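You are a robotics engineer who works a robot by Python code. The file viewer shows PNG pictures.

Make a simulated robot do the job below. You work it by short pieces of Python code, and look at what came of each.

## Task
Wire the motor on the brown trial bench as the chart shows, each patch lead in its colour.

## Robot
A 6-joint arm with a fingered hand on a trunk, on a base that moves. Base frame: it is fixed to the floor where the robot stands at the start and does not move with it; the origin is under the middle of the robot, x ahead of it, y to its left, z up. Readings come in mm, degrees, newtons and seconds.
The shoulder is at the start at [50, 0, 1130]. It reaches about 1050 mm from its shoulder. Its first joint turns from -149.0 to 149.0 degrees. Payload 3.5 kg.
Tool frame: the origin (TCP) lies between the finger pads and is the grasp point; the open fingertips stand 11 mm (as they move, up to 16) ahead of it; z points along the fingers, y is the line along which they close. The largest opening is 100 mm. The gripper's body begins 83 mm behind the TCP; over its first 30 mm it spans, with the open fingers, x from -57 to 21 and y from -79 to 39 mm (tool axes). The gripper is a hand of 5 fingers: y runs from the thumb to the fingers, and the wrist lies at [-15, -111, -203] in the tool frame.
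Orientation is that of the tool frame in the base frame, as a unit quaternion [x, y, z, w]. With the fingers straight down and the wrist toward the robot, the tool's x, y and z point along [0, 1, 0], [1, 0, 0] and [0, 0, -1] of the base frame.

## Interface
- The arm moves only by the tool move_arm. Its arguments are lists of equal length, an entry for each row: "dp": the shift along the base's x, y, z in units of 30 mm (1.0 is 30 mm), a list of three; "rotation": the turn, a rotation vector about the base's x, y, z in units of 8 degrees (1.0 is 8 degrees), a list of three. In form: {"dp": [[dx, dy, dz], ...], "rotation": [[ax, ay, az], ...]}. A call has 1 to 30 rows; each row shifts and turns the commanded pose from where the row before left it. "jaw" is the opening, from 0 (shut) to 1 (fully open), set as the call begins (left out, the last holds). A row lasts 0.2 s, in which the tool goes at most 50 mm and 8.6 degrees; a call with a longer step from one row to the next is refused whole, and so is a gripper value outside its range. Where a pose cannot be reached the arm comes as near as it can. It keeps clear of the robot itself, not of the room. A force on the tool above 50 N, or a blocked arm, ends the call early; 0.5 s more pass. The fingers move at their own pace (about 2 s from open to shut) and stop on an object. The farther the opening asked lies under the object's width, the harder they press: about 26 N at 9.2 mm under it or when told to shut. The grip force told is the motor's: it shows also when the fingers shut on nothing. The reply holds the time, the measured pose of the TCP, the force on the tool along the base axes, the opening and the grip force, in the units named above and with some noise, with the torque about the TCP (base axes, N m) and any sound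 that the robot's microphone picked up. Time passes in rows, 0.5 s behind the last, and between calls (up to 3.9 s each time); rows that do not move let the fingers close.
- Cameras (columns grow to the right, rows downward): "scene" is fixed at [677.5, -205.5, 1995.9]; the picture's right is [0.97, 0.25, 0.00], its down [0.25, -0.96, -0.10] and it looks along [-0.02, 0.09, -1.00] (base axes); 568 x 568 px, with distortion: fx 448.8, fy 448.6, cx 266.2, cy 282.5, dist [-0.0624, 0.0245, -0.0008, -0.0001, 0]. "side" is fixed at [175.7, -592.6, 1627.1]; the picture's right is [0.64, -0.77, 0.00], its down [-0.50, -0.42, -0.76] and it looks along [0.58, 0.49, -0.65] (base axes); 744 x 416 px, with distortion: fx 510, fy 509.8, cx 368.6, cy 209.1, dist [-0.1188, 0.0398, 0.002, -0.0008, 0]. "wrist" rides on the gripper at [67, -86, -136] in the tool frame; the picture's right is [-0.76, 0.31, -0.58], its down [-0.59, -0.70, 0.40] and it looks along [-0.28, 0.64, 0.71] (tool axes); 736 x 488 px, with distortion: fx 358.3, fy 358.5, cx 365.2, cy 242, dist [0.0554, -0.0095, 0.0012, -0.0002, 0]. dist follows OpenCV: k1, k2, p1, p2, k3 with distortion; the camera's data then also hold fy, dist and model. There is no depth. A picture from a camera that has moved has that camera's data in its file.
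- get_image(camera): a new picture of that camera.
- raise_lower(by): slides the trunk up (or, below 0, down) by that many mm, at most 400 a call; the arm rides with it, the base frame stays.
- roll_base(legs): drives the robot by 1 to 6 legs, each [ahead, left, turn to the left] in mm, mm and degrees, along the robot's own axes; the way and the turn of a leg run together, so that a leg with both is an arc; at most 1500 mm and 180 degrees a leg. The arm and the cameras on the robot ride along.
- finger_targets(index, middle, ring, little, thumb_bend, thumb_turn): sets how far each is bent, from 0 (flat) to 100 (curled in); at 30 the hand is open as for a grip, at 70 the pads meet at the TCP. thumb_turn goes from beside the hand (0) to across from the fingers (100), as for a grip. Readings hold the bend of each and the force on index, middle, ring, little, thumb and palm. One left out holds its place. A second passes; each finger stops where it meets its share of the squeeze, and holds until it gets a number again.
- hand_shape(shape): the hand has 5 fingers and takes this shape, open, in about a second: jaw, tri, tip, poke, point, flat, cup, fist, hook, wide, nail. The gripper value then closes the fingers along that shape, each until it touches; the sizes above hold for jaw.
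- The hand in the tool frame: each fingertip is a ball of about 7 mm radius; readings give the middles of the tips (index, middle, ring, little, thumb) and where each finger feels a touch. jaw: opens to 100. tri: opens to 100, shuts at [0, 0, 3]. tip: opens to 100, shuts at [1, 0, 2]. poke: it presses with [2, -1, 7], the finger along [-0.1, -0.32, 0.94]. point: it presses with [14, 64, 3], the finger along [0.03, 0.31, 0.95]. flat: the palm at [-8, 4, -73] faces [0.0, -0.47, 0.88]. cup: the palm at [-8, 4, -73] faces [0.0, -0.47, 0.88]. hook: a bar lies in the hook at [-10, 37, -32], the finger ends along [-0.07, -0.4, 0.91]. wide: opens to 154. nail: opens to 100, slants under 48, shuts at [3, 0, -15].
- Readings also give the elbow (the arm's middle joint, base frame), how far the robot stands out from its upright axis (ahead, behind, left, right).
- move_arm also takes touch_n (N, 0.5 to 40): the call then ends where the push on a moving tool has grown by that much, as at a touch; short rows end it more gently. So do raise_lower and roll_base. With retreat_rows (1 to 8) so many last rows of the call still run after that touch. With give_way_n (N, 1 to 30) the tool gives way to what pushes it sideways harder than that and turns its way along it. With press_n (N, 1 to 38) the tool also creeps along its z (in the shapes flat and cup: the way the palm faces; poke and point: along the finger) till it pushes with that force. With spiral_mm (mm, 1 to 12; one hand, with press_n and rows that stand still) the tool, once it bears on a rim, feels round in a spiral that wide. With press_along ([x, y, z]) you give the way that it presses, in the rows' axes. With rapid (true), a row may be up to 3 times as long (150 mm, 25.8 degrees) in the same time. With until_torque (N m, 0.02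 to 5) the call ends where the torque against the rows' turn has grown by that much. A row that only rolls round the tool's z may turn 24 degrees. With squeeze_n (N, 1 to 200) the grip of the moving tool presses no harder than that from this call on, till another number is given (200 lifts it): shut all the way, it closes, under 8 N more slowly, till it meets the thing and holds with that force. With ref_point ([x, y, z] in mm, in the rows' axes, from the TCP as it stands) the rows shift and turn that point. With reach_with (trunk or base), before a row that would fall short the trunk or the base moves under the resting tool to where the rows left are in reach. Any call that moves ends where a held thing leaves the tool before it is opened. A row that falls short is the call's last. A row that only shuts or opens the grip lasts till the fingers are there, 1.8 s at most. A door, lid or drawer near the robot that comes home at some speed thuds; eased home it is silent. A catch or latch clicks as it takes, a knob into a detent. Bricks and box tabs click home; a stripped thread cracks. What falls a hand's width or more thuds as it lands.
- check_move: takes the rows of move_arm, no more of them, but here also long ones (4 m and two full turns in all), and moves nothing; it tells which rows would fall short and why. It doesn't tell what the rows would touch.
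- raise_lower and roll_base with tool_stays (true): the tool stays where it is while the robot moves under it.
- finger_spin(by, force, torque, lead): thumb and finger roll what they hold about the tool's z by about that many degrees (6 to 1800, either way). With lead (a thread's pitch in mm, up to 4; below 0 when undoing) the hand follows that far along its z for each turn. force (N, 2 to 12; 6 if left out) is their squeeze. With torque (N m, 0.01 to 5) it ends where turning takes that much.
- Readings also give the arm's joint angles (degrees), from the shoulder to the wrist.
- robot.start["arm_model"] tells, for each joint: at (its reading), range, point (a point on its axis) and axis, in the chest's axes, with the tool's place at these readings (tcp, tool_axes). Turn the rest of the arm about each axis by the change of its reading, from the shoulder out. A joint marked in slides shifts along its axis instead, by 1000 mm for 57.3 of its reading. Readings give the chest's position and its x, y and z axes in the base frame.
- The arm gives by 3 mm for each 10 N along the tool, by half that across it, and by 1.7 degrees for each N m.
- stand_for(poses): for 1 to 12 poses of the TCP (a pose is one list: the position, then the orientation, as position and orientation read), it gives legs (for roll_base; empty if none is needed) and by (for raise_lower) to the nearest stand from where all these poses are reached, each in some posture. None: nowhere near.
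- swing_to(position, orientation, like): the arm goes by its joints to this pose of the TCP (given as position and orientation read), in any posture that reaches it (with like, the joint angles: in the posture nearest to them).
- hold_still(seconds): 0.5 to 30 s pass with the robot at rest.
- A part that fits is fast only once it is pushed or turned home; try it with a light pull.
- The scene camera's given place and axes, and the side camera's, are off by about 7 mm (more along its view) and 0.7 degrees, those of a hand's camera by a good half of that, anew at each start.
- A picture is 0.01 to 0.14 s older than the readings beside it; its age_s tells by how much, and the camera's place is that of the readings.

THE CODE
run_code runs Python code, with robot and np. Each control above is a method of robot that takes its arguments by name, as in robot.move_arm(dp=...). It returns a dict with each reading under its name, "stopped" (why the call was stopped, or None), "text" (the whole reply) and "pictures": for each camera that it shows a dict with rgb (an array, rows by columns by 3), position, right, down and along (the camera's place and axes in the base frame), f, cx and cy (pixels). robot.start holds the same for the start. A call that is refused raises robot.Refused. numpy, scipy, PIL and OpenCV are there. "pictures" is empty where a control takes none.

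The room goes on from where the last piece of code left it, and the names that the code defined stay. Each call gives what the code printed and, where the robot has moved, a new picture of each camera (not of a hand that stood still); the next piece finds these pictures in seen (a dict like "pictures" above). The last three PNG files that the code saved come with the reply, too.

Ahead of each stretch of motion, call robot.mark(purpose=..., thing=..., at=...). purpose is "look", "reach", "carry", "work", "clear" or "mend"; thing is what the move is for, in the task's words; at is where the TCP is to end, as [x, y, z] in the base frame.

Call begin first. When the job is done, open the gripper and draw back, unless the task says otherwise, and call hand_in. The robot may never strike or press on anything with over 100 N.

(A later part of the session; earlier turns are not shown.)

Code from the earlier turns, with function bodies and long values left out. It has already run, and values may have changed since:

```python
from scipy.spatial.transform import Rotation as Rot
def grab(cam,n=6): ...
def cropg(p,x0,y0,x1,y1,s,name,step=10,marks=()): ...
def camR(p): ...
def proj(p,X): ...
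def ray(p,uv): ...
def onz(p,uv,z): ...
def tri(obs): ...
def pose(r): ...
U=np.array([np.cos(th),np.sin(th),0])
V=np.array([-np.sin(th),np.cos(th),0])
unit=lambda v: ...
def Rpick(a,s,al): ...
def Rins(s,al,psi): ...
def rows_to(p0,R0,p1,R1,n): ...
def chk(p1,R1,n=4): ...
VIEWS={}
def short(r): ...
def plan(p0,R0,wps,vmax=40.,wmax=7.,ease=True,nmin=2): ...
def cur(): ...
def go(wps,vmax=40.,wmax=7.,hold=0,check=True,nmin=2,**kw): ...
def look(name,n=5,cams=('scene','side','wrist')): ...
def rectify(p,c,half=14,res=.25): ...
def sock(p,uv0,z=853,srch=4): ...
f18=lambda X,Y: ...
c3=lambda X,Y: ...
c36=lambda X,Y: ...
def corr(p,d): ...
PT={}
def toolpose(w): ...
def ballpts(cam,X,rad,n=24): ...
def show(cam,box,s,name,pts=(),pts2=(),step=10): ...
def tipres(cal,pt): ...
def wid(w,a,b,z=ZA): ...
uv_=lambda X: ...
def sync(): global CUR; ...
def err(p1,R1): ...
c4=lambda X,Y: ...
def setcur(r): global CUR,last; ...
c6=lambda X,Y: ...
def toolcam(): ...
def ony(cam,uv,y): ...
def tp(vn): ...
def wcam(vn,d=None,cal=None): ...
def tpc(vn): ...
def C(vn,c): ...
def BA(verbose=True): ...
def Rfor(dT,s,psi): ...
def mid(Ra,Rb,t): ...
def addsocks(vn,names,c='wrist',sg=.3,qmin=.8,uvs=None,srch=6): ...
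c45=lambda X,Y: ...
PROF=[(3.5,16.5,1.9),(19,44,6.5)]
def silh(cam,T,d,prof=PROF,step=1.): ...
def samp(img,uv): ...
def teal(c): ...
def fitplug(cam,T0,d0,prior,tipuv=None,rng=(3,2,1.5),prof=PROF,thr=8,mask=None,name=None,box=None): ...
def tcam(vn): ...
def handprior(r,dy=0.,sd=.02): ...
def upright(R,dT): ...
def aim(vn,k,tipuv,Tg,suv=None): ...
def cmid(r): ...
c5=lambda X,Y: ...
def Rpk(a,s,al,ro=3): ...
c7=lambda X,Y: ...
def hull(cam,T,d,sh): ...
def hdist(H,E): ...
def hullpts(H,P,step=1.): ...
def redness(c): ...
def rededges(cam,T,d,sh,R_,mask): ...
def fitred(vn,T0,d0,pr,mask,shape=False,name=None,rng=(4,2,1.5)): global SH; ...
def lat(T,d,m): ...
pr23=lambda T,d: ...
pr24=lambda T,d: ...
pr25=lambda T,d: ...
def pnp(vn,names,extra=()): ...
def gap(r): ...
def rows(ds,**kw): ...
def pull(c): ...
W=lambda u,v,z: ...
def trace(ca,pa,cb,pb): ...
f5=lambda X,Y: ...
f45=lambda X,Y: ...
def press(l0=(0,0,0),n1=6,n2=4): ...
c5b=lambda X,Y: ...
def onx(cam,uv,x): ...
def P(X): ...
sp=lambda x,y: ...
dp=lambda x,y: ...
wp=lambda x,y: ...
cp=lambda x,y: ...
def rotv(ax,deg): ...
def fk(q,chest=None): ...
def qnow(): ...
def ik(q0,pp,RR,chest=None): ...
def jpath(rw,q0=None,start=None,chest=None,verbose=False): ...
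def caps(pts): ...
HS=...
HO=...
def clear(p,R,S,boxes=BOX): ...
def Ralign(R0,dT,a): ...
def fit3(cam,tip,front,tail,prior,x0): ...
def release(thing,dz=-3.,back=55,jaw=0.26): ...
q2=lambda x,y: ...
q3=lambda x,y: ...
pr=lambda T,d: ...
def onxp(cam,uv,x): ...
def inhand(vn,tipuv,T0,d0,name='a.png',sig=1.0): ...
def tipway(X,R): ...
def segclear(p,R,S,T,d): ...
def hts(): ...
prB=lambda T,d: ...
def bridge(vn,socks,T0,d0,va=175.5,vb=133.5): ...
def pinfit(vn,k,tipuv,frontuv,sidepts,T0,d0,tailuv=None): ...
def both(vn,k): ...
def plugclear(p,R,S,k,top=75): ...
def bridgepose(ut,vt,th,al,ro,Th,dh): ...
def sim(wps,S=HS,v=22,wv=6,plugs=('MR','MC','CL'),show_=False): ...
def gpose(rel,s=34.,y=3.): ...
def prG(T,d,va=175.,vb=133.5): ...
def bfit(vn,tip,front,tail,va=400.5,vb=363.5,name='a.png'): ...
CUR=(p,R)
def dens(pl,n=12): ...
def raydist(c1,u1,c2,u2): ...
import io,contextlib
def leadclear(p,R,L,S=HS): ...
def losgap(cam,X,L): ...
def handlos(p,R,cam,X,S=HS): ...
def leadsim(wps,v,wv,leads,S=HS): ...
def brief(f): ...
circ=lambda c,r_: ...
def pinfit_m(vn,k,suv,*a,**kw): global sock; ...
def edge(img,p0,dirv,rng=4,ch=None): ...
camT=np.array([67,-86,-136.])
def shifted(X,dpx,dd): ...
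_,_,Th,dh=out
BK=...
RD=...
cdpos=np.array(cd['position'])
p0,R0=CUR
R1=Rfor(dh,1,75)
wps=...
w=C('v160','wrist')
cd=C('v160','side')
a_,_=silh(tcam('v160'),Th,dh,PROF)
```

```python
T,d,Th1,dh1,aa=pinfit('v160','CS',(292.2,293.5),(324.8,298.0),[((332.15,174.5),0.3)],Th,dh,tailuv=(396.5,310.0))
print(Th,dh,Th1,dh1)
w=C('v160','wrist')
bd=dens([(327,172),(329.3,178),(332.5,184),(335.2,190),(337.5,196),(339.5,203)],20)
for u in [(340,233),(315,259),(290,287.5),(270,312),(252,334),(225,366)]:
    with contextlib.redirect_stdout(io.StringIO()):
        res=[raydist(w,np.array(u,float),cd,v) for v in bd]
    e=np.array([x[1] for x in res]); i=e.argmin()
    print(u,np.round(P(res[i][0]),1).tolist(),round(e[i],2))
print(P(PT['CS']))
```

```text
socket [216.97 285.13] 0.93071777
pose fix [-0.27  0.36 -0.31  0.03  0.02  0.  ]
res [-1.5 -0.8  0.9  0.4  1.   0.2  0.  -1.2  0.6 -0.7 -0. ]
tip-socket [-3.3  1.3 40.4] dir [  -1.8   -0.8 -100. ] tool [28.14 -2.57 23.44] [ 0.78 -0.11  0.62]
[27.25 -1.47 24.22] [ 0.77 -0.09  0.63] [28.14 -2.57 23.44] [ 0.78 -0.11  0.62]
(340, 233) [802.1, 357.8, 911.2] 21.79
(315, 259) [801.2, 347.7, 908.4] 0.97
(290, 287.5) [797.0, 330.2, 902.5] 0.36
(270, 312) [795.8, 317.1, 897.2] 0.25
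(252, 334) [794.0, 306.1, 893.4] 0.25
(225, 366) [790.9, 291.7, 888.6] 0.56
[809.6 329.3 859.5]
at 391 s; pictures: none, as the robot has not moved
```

```python
Th,dh=Th1,dh1
p,R=CUR; R2=upright(R,dh)
off=tpc('v160')[0]-p
pa=tipway(PT['CS']+[0,0,28],R2)[0]-off; p2=tipway(PT['CS']+[0,0,3.4],R2)[0]-off
r=go([(pa,R2),(p2,R2)],vmax=8,wmax=2,hold=1)
both('v161','CS')
```

```text
t 392.9 pos [867.0, 100.5, 899.2] F [-1.1, -0.4, -0.7] M [0.01, 0.0, 0.01] w 4.8 grip 24.5 ff [23.7, 0.0, 0.1, 0.0, 23.6, 0.1] stop None
  tips [1.3, 11.3, 3.0] [-1.6, -8.9, 2.8] J [-5.1, 81.1, 0.0, 11.0, 29.9, -19.6, -92.7] trunk [-625.0, 85.0]
   ['touch: [[1.3, 7.7, 1.5], -, -, -, [0.0, -4.7, 2.6]]', "joints allow a turn about the tool's z of: [20.0, -130.0]"]
at 393 s; pictures: scene, wrist, side, a.png, b.png
```

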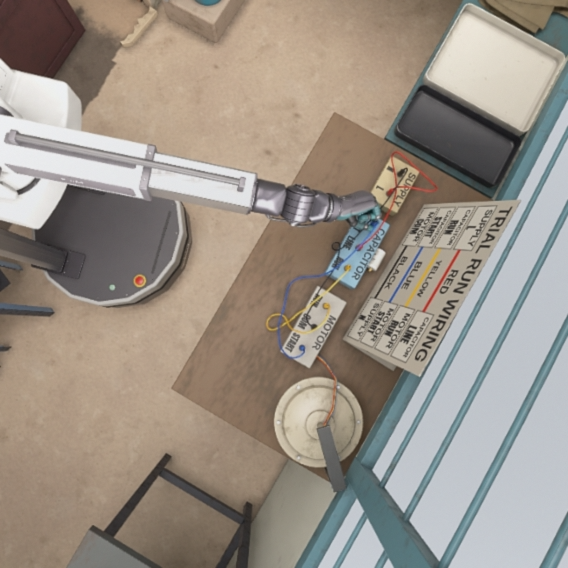

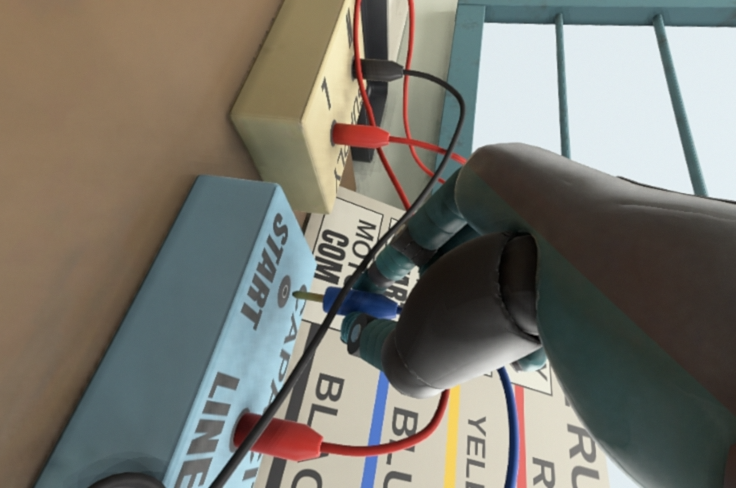

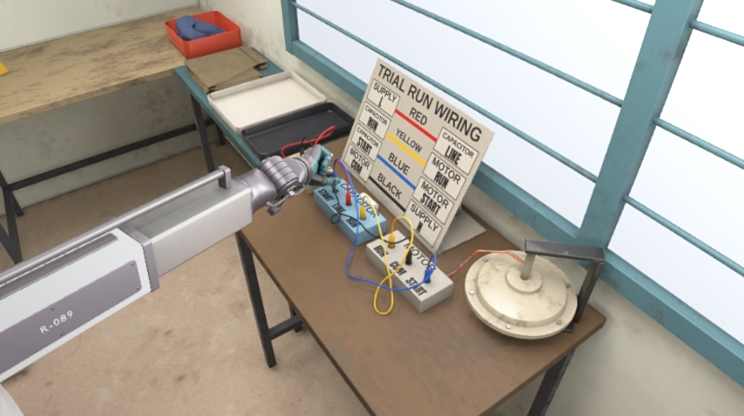

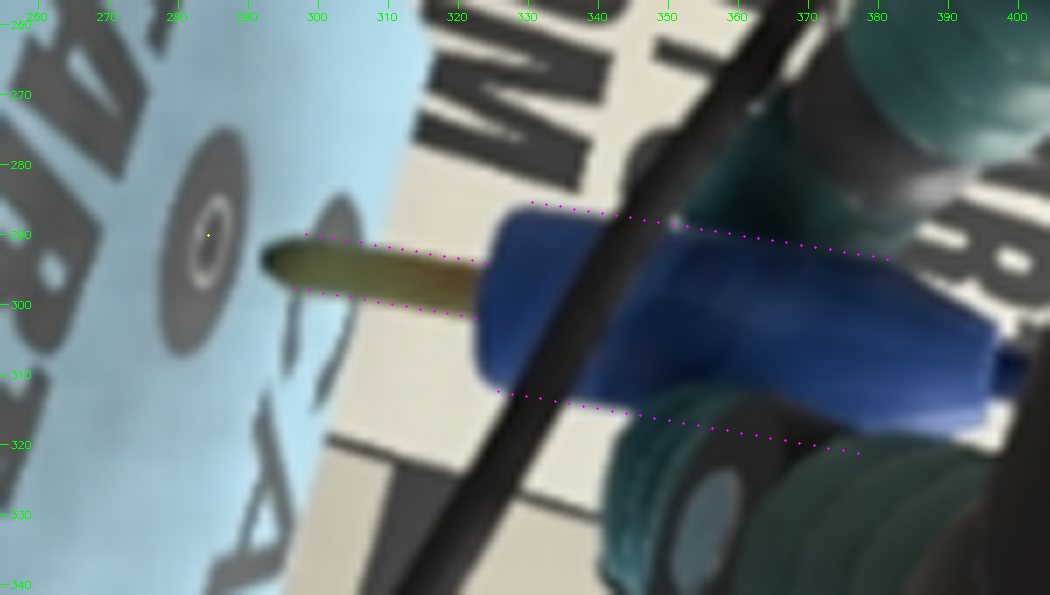

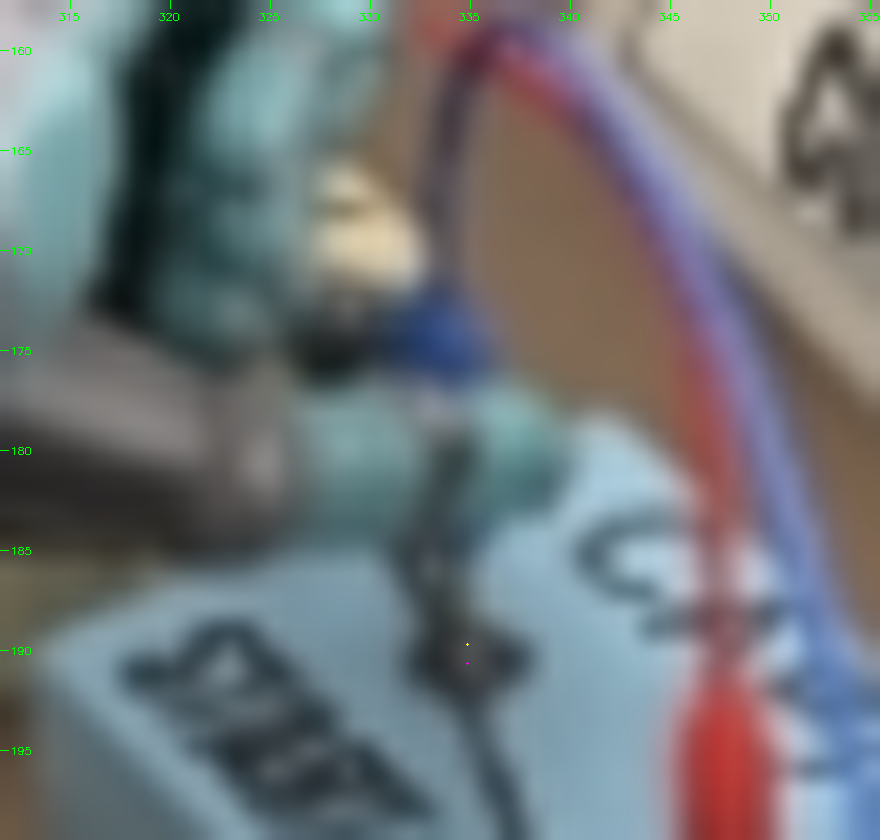

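```python
T,d,Th1,dh1,aa=pinfit('v161','CS',(292.3,293.6),(324.8,298.2),[((334.2,187.0),0.5),((333.6,173.5),0.5)],Th,dh,tailuv=(396.5,310.0))
pv,Rv=tpc('v161'); print('by the earlier in-hand fit',P(pv+Rv@Th-PT['CS']),P(Rv@dh*100))
```

```text
socket [283.85 290.72] 0.92145705
pose fix [ 0.05  0.31  0.1   0.01 -0.    0.  ]
res [-1.1 -0.6  0.8  0.2  0.6 -0.1 -0.  -1.6 -0.1  0.6  0.   0. ]
tip-socket [ 1.2 -0.2  3.6] dir [  4.5   0.8 -99.9] tool [27.51 -1.84 24.76] [ 0.75 -0.09  0.65]
by the earlier in-hand fit [-0.4 -0.5  3.8] [  -0.2   -0.  -100. ]
at 393 s; pictures: none, as the robot has not moved
```

```python
e=-0.3*U+0.4*V
robot.mark(purpose="work",thing="blue patch lead plug into CAPACITOR START",at=[float(x) for x in np.round(CUR[0]+e-[0,0,21])])
z0=CUR[0][2]
r=rows([e+[0,0,-0.8]]+[[0,0,-2.5]]*4,touch_n=3)
print('went down',z0-CUR[0][2])
both('v162','CS')
```

```text
t 394.4 pos [864.4, 100.7, 890.6] F [0.6, 0.4, 2.6] M [0.04, 0.01, 0.0] w 4.0 grip 24.0 ff [21.8, 0.1, 0.0, 0.0, 21.0, 0.0] stop None
  tips [1.3, 11.3, 3.0] [-1.6, -8.9, 2.8] J [-5.2, 80.3, 0.0, 11.1, 31.1, -18.8, -93.9] trunk [-625.0, 85.0]
   ['touch: [[0.9, 7.9, 2.3], -, -, -, [-1.2, -4.2, 1.5]]', "joints allow a turn about the tool's z of: [20.0, -130.0]"]
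went down 9.262536836973482
at 394 s; pictures: scene, wrist, side, a.png, b.png
```

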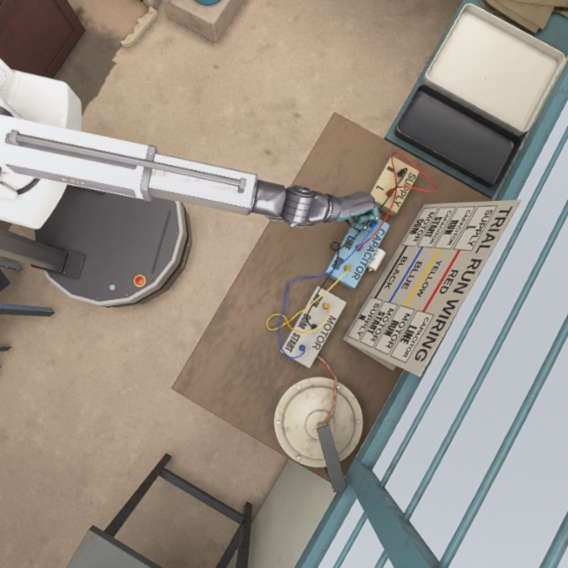

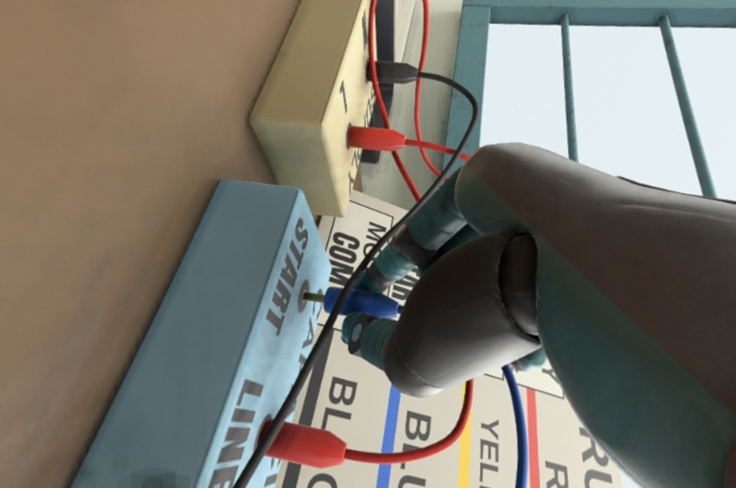

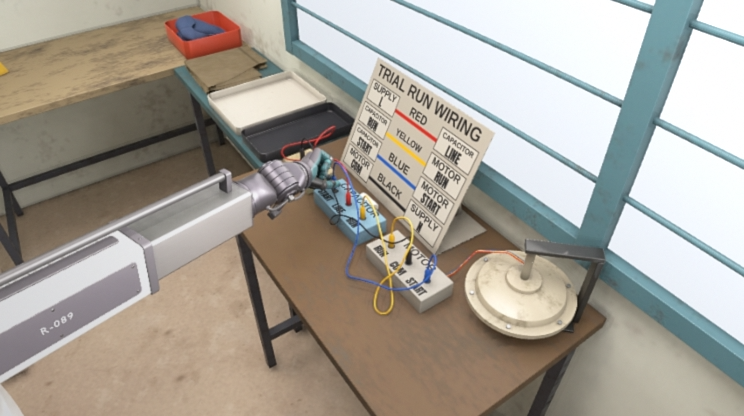

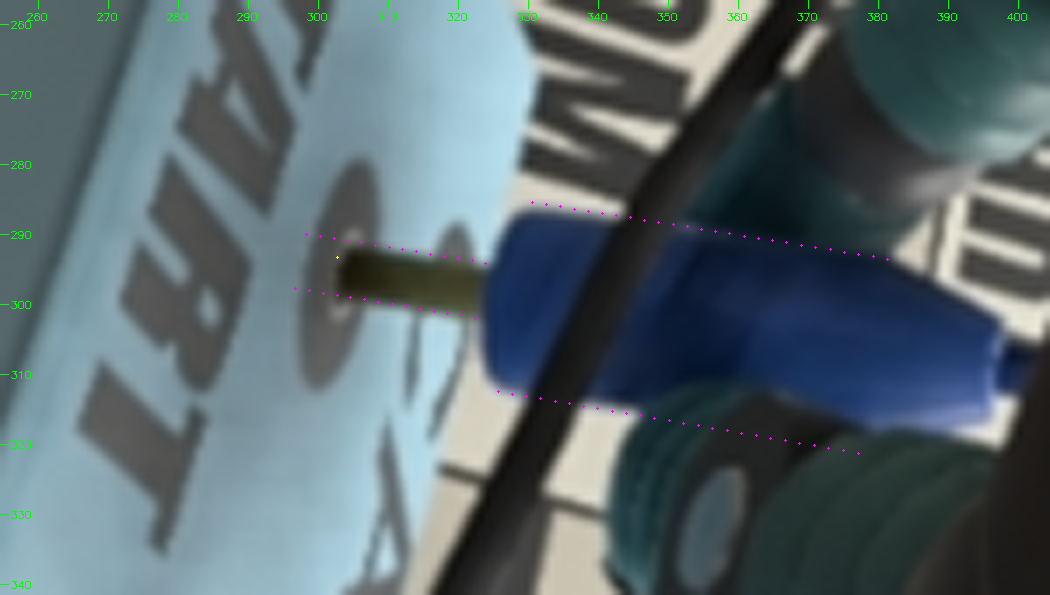

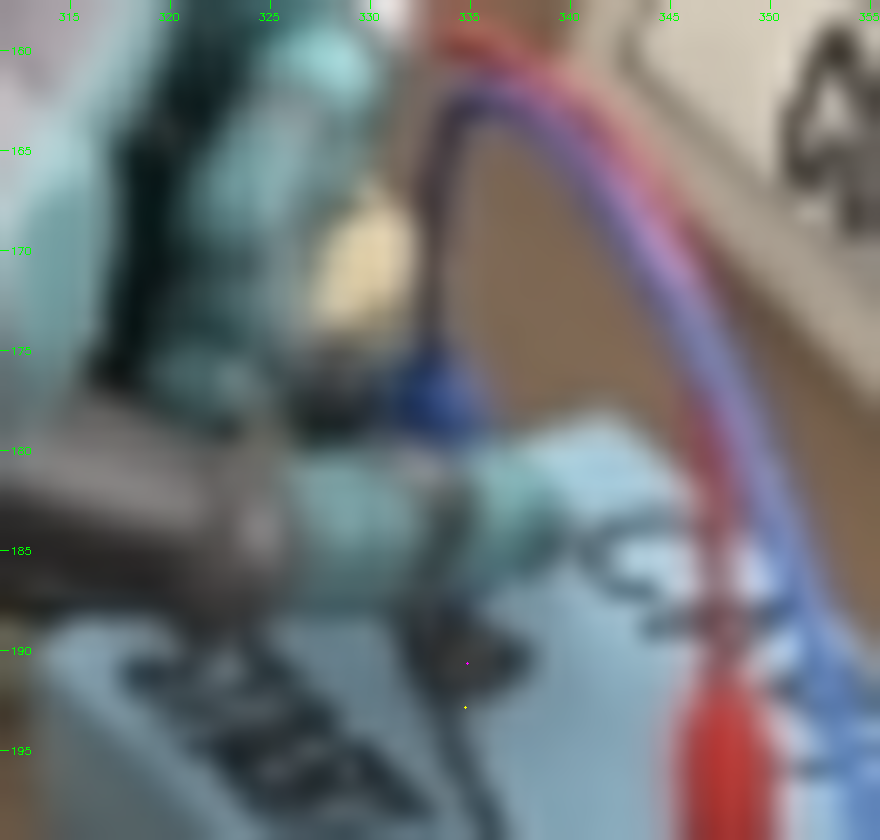

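```python
z0=CUR[0][2]
r=rows([[0,0,-2.1]]*12,touch_n=21,squeeze_n=26)
print('went down',z0-CUR[0][2]); print([l for l in r['text'].split('\n') if 'heard' in l])
both('v163','CS')
```

```text
t 397.1 pos [866.3, 101.5, 872.8] F [2.2, 0.7, 19.0] M [0.19, -0.12, -0.07] w 6.0 grip 25.9 ff [26.2, 0.1, 0.0, 0.1, 24.6, 0.0] stop None
  tips [1.2, 12.5, 2.7] [-7.9, -6.1, 1.4] J [-5.2, 78.5, 0.0, 11.3, 34.9, -16.8, -97.6] trunk [-625.0, 85.0]
   ['touch: [[1.5, 8.6, 2.8], -, -, -, [-5.5, -1.4, -0.6]]', "joints allow a turn about the tool's z of: [180.0, -130.0]", 'heard: snap']
went down 18.289587471849018
['heard: snap']
at 397 s; pictures: scene, wrist, side, a.png, b.png
```

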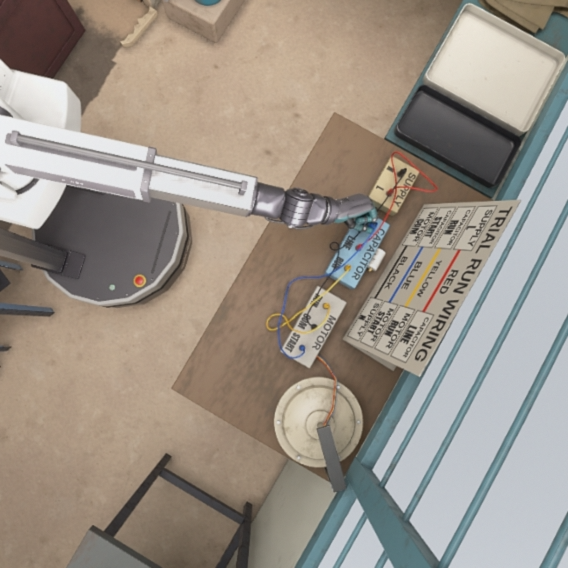

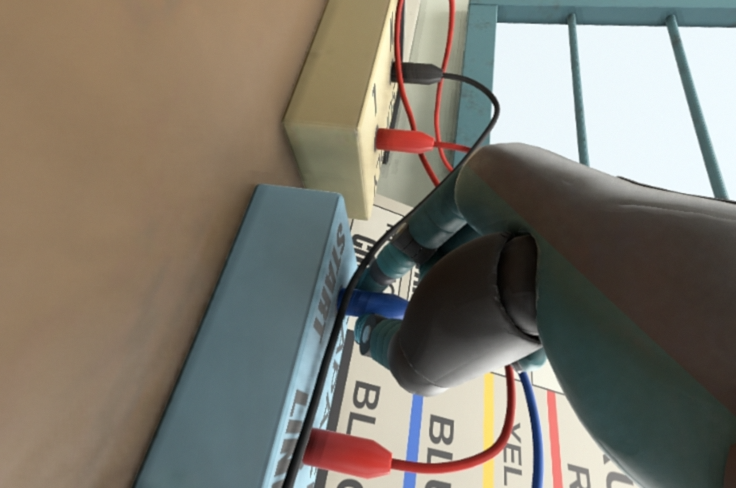

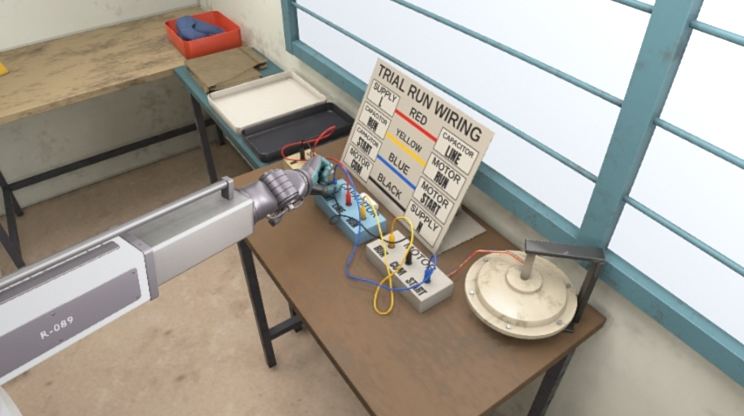

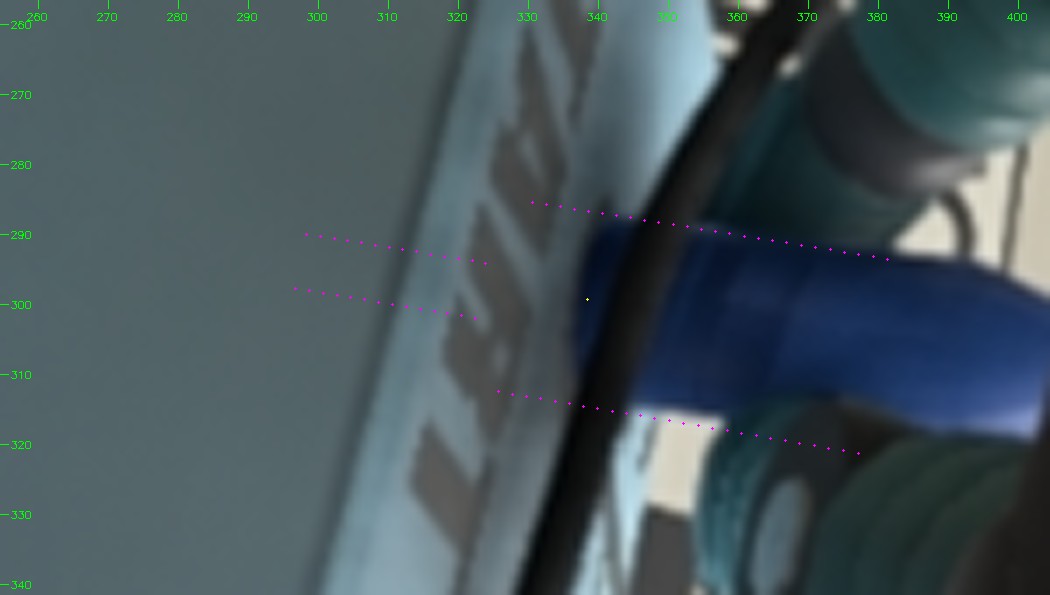

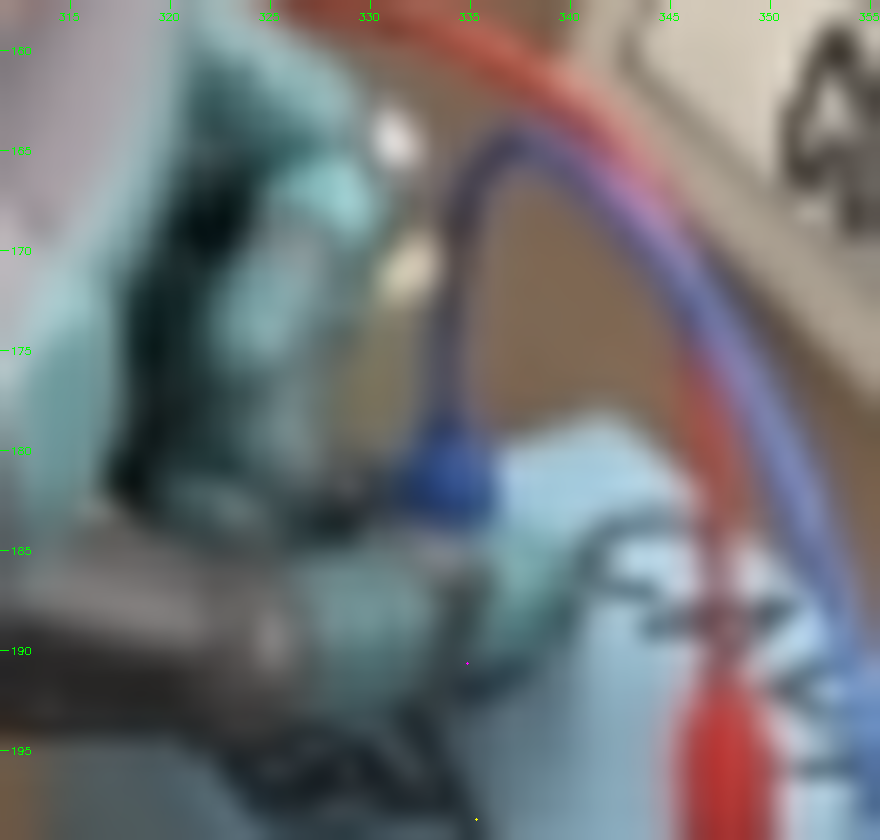

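```python
r=pull(0.54)
both('v164','CS')
```

```text
t 398.4 pos [867.3, 100.2, 875.8] F [1.5, 0.0, -3.0] M [0.08, -0.02, -0.04] w 5.5 grip 26.0 ff [27.2, 0.1, 0.1, 0.1, 25.9, 0.0] stop None
  tips [1.2, 12.5, 2.7] [-4.4, -7.2, 2.1] J [-5.1, 79.1, 0.0, 11.3, 33.1, -17.9, -95.9] trunk [-625.0, 85.0]
   ['mean force: [0.95, 0.77, -2.7]', 'touch: [[1.8, 8.7, 1.9], -, -, -, [-3.7, -2.4, 1.0]]', "joints allow a turn about the tool's z of: [190.0, -130.0]"]
pulled 11.88 -> -2.7
at 398 s; pictures: scene, wrist, side, a.png, b.png
```

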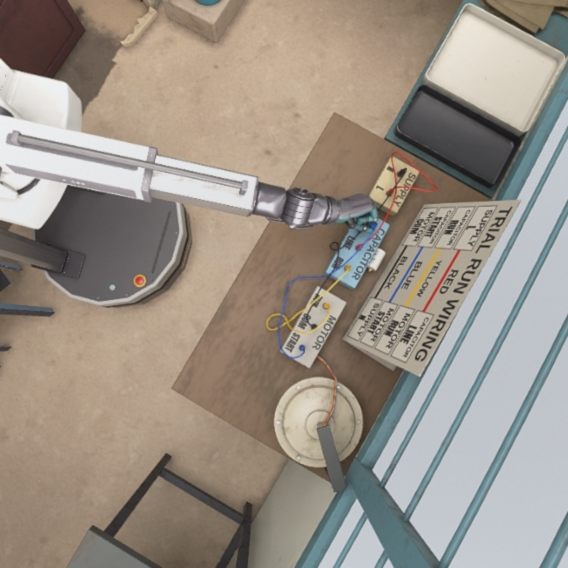

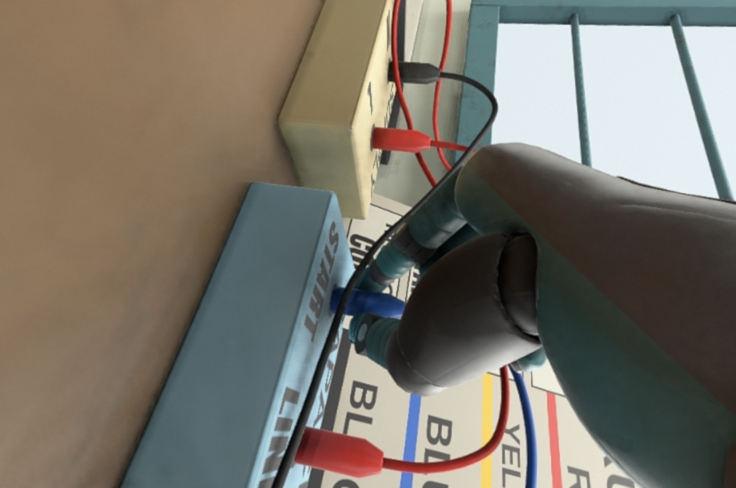

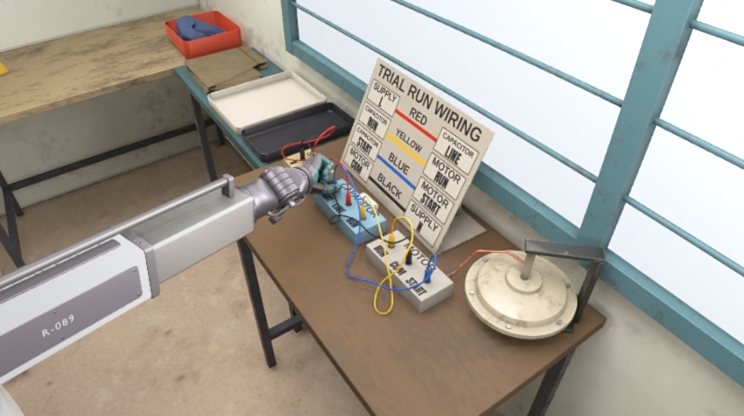

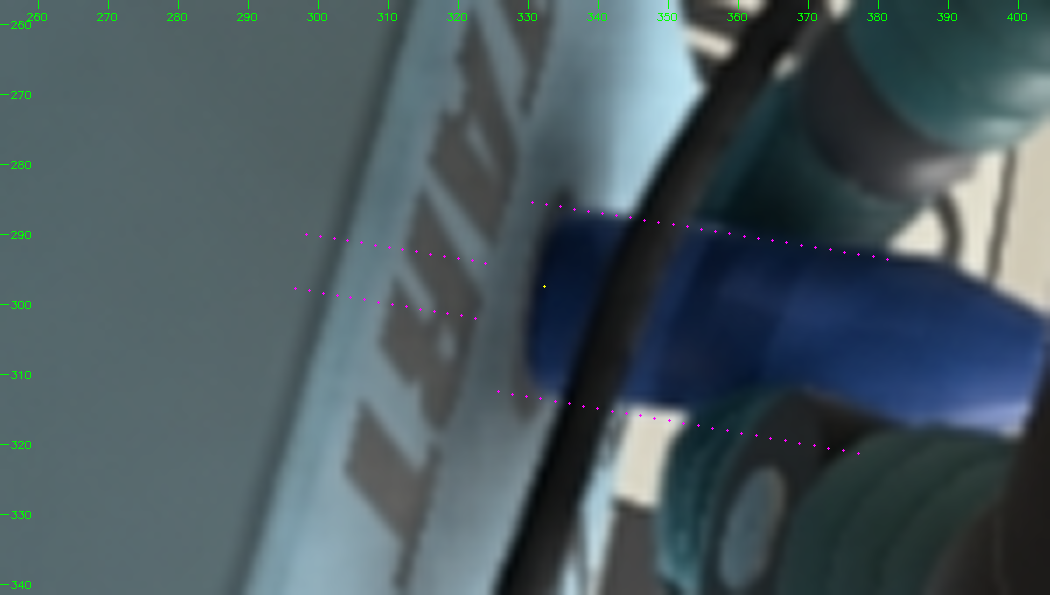

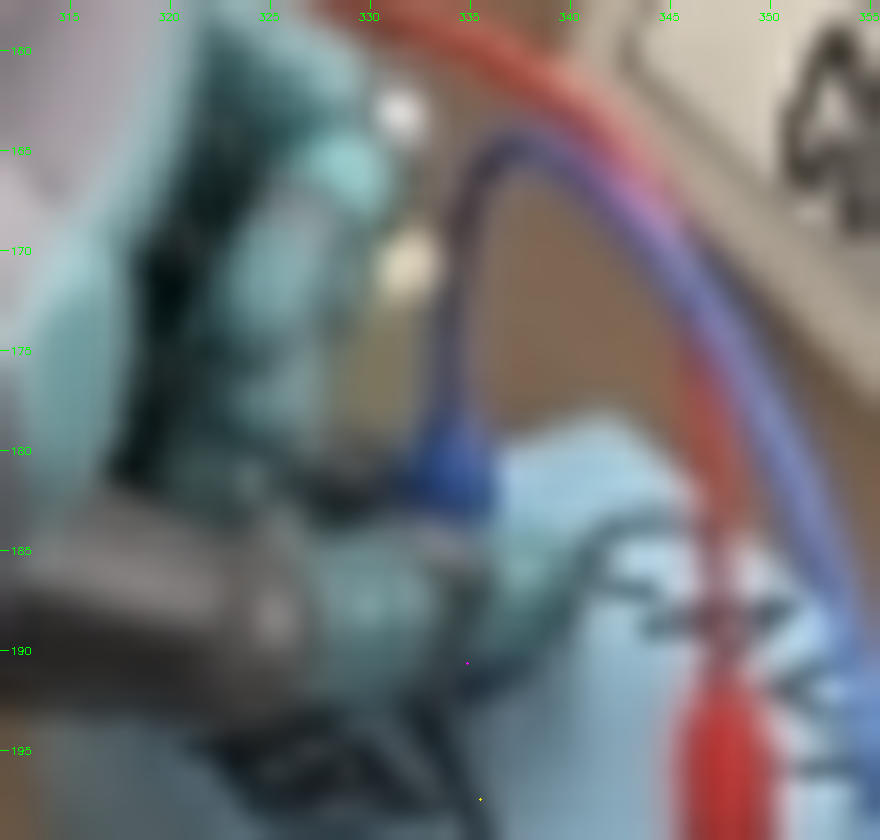

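```python
p,R=CUR; zt=R[:,2]; zh=unit([zt[0],zt[1],0])
path=[(1,5),(3,10),(6,14),(12,16),(20,17),(27,18),(30,18),(26,14),(17,9),(7,4)]
steps=[[0,0,-1.0]]+[[0,0,0]]*4+[list(-zh*a+np.array([0,0,b])) for a,b in path]
pe=p+np.sum(steps,0); print(P(pe))
q=p.copy()
for s_ in steps[4:]:
    q=q+s_; print(np.round(P(q)),round(leadclear(q,R,BK,HO)),round(leadclear(q,R,RD,HO)),round(plugclear(q,R,HO,'CL')))
c=robot.check_move(dp=[list(np.array(s_)/30) for s_ in steps],rotation=[[0,0,0]]*len(steps)); print(c['text'].split('\n')[0])
if c['text'].startswith('every'):
    robot.mark(purpose="clear",thing="blue patch lead plug in CAPACITOR START",at=[float(x) for x in np.round(pe)])
    r=rows(steps,jaw=0.28)
```

```text
[662.2 353.8 999.3]
[809. 327. 875.] -7 12 22
[808. 328. 880.] -8 12 22
[805. 328. 890.] -5 16 23
[799. 329. 904.] -4 22 30
[787. 331. 920.] 11 22 37
[768. 335. 937.] 34 41 52
[741. 340. 955.] 65 71 77
[711. 345. 973.] 98 105 109
[686. 350. 987.] 126 134 137
[669. 353. 996.] 144 153 155
[ 662.  354. 1000.] 151 161 163
every row is in reach
t 401.8 pos [731.4, 167.4, 1000.7] F [-0.4, 0.2, 0.2] M [0.01, 0.0, 0.01] w 26.2 grip 0.0 ff [0.0, 0.0, 0.0, 0.1, 0.1, 0.0] stop None
  tips [-0.6, 21.0, 3.6] [0.0, -22.1, 3.0] J [-13.3, 89.7, 0.0, 3.6, 5.2, -25.4, -65.3] trunk [-625.0, 85.0]
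   ["joints allow a turn about the tool's z of: [10.0, -150.0]"]
at 402 s; pictures: scene, wrist, side
```

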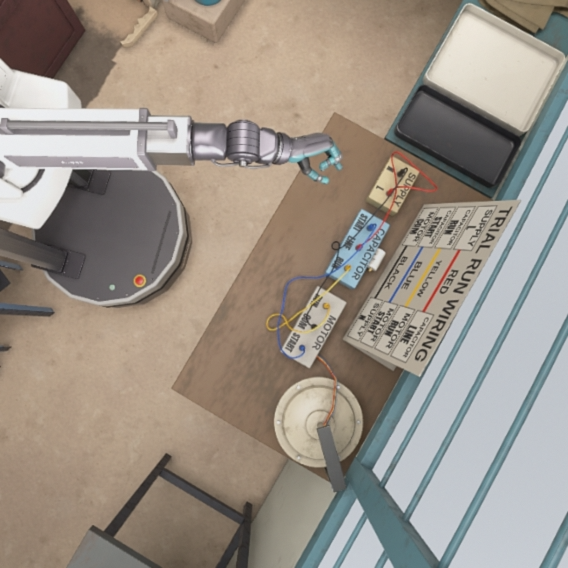

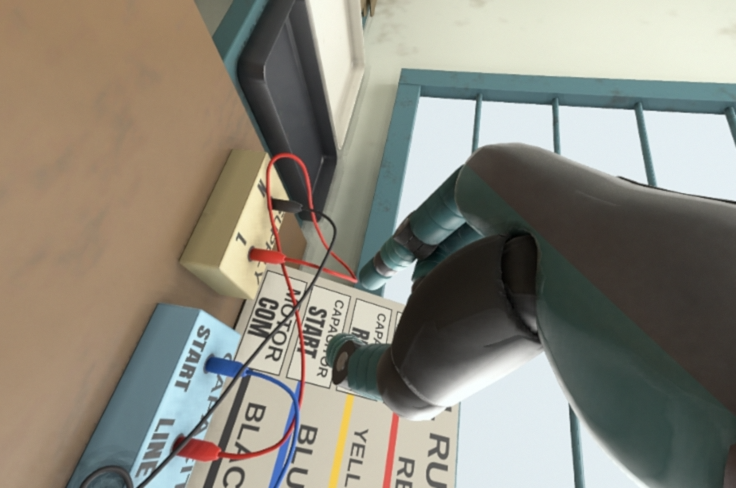

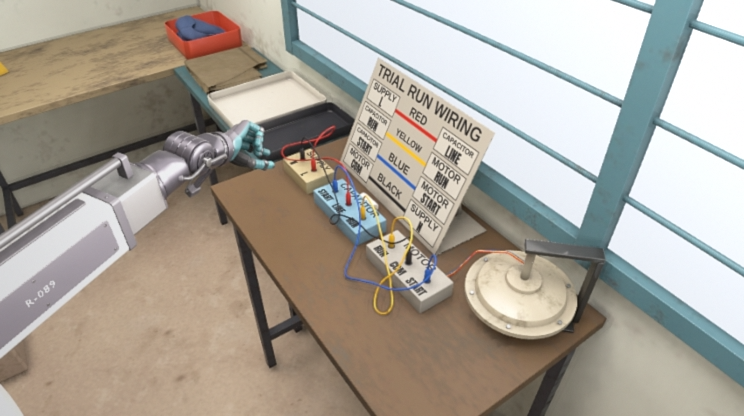

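```python
_=look('v165')
cs=C('v165','scene'); cd=C('v165','side'); w=C('v165','wrist')
tops=[proj(cd,PT[k]+[0,0,35.2]) for k in ('MS','MC','MR','CR','CL','CS','SL','SN')]
bots=[proj(cd,PT[k]) for k in ('MS','MC','MR','CR','CL','CS','SL','SN')]
show(cd,(272,50,502,322),5,'a.png',pts=tops,pts2=bots,step=20)
tw=[proj(w,PT[k]+[0,0,35.2]) for k in ('CL','CS','SL','SN')]; bw=[proj(w,PT[k]) for k in ('CL','CS','SL','SN')]
show(w,(140,140,360,488),3,'b.png',pts=tw,pts2=bw,step=20)
from PIL import Image
s0=robot.start['pictures']['scene']['rgb']; s1=VIEWS['v165']['scene']['rgb']
both_=np.concatenate([s0[90:510,160:568],s1[90:510,160:568]],1)
Image.fromarray(np.asarray(both_,np.uint8)).resize((both_.shape[1]*2,both_.shape[0]*2),Image.LANCZOS).save('c.png')
```

```text
at 402 s; pictures: a.png, b.png, c.png
```

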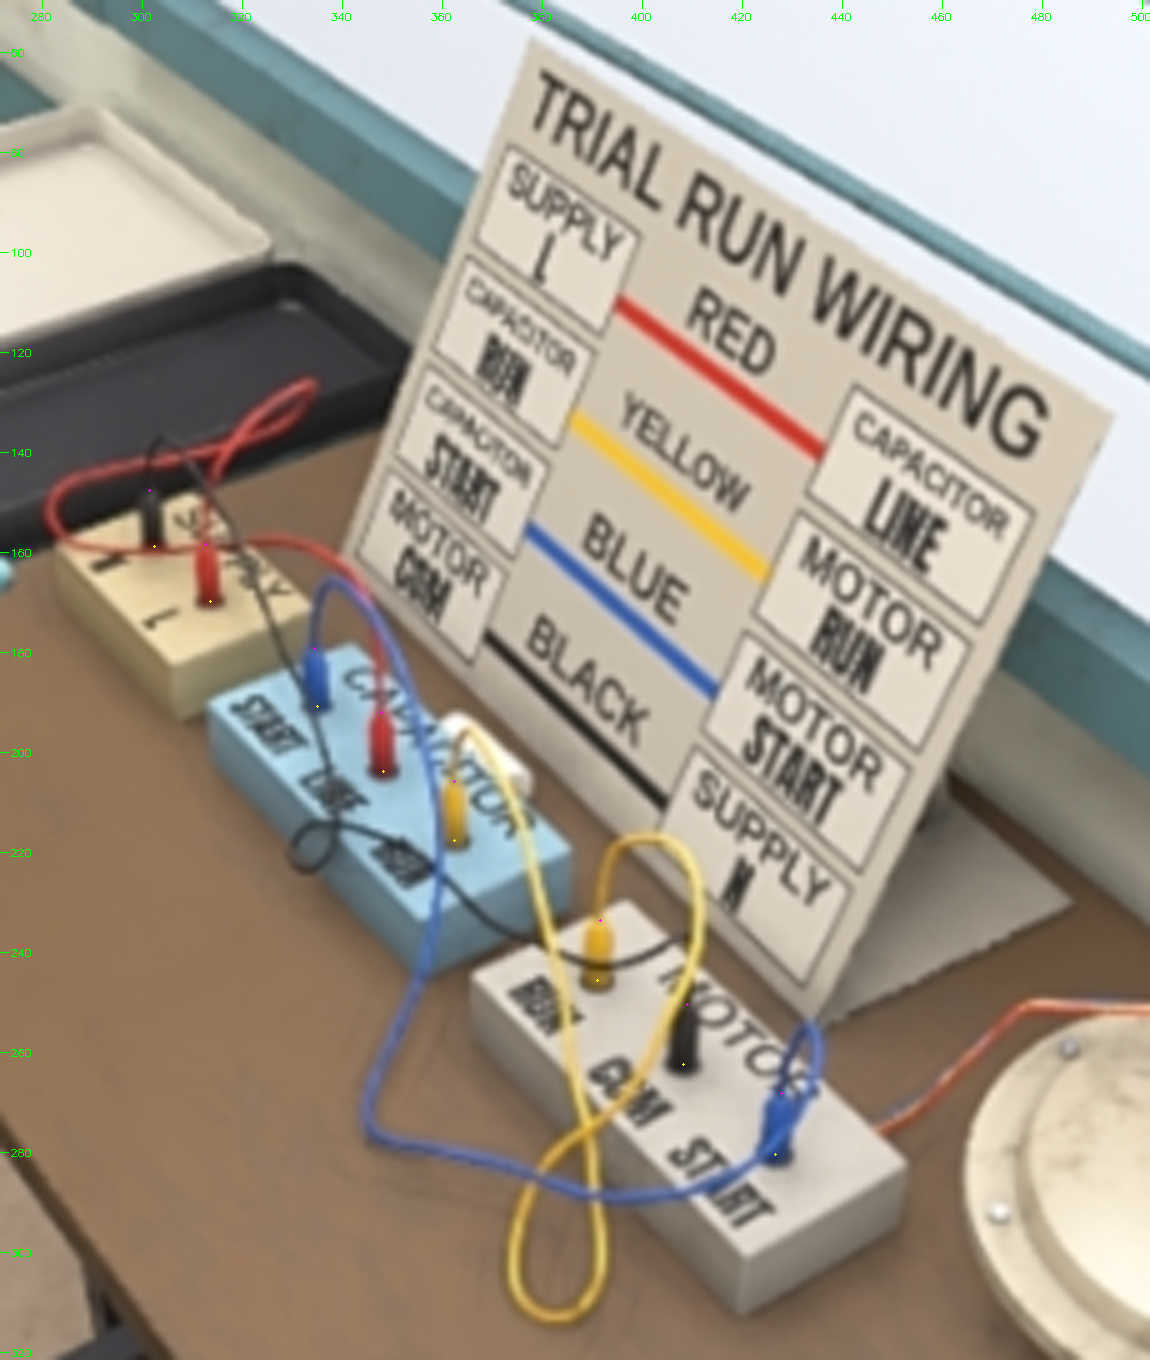

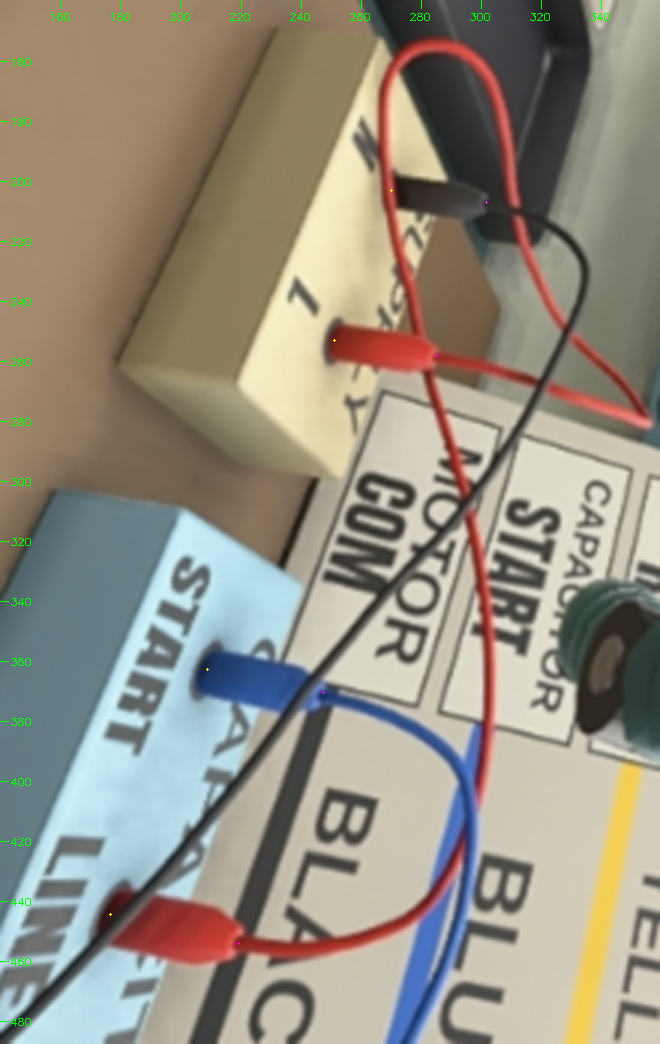

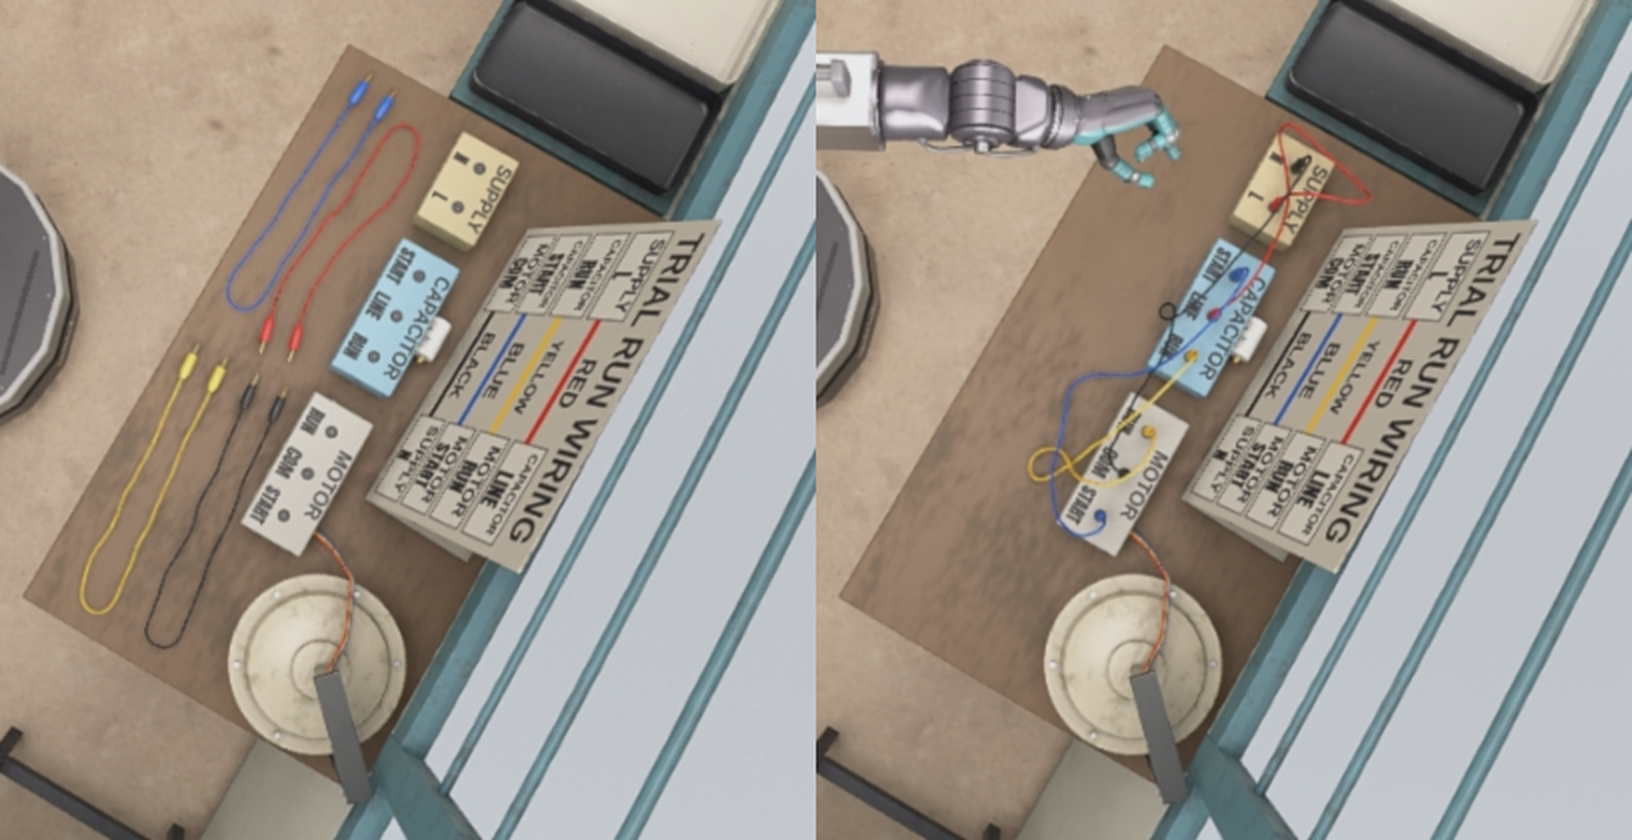

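Request:
hand_in()

```text
Handed in.
```

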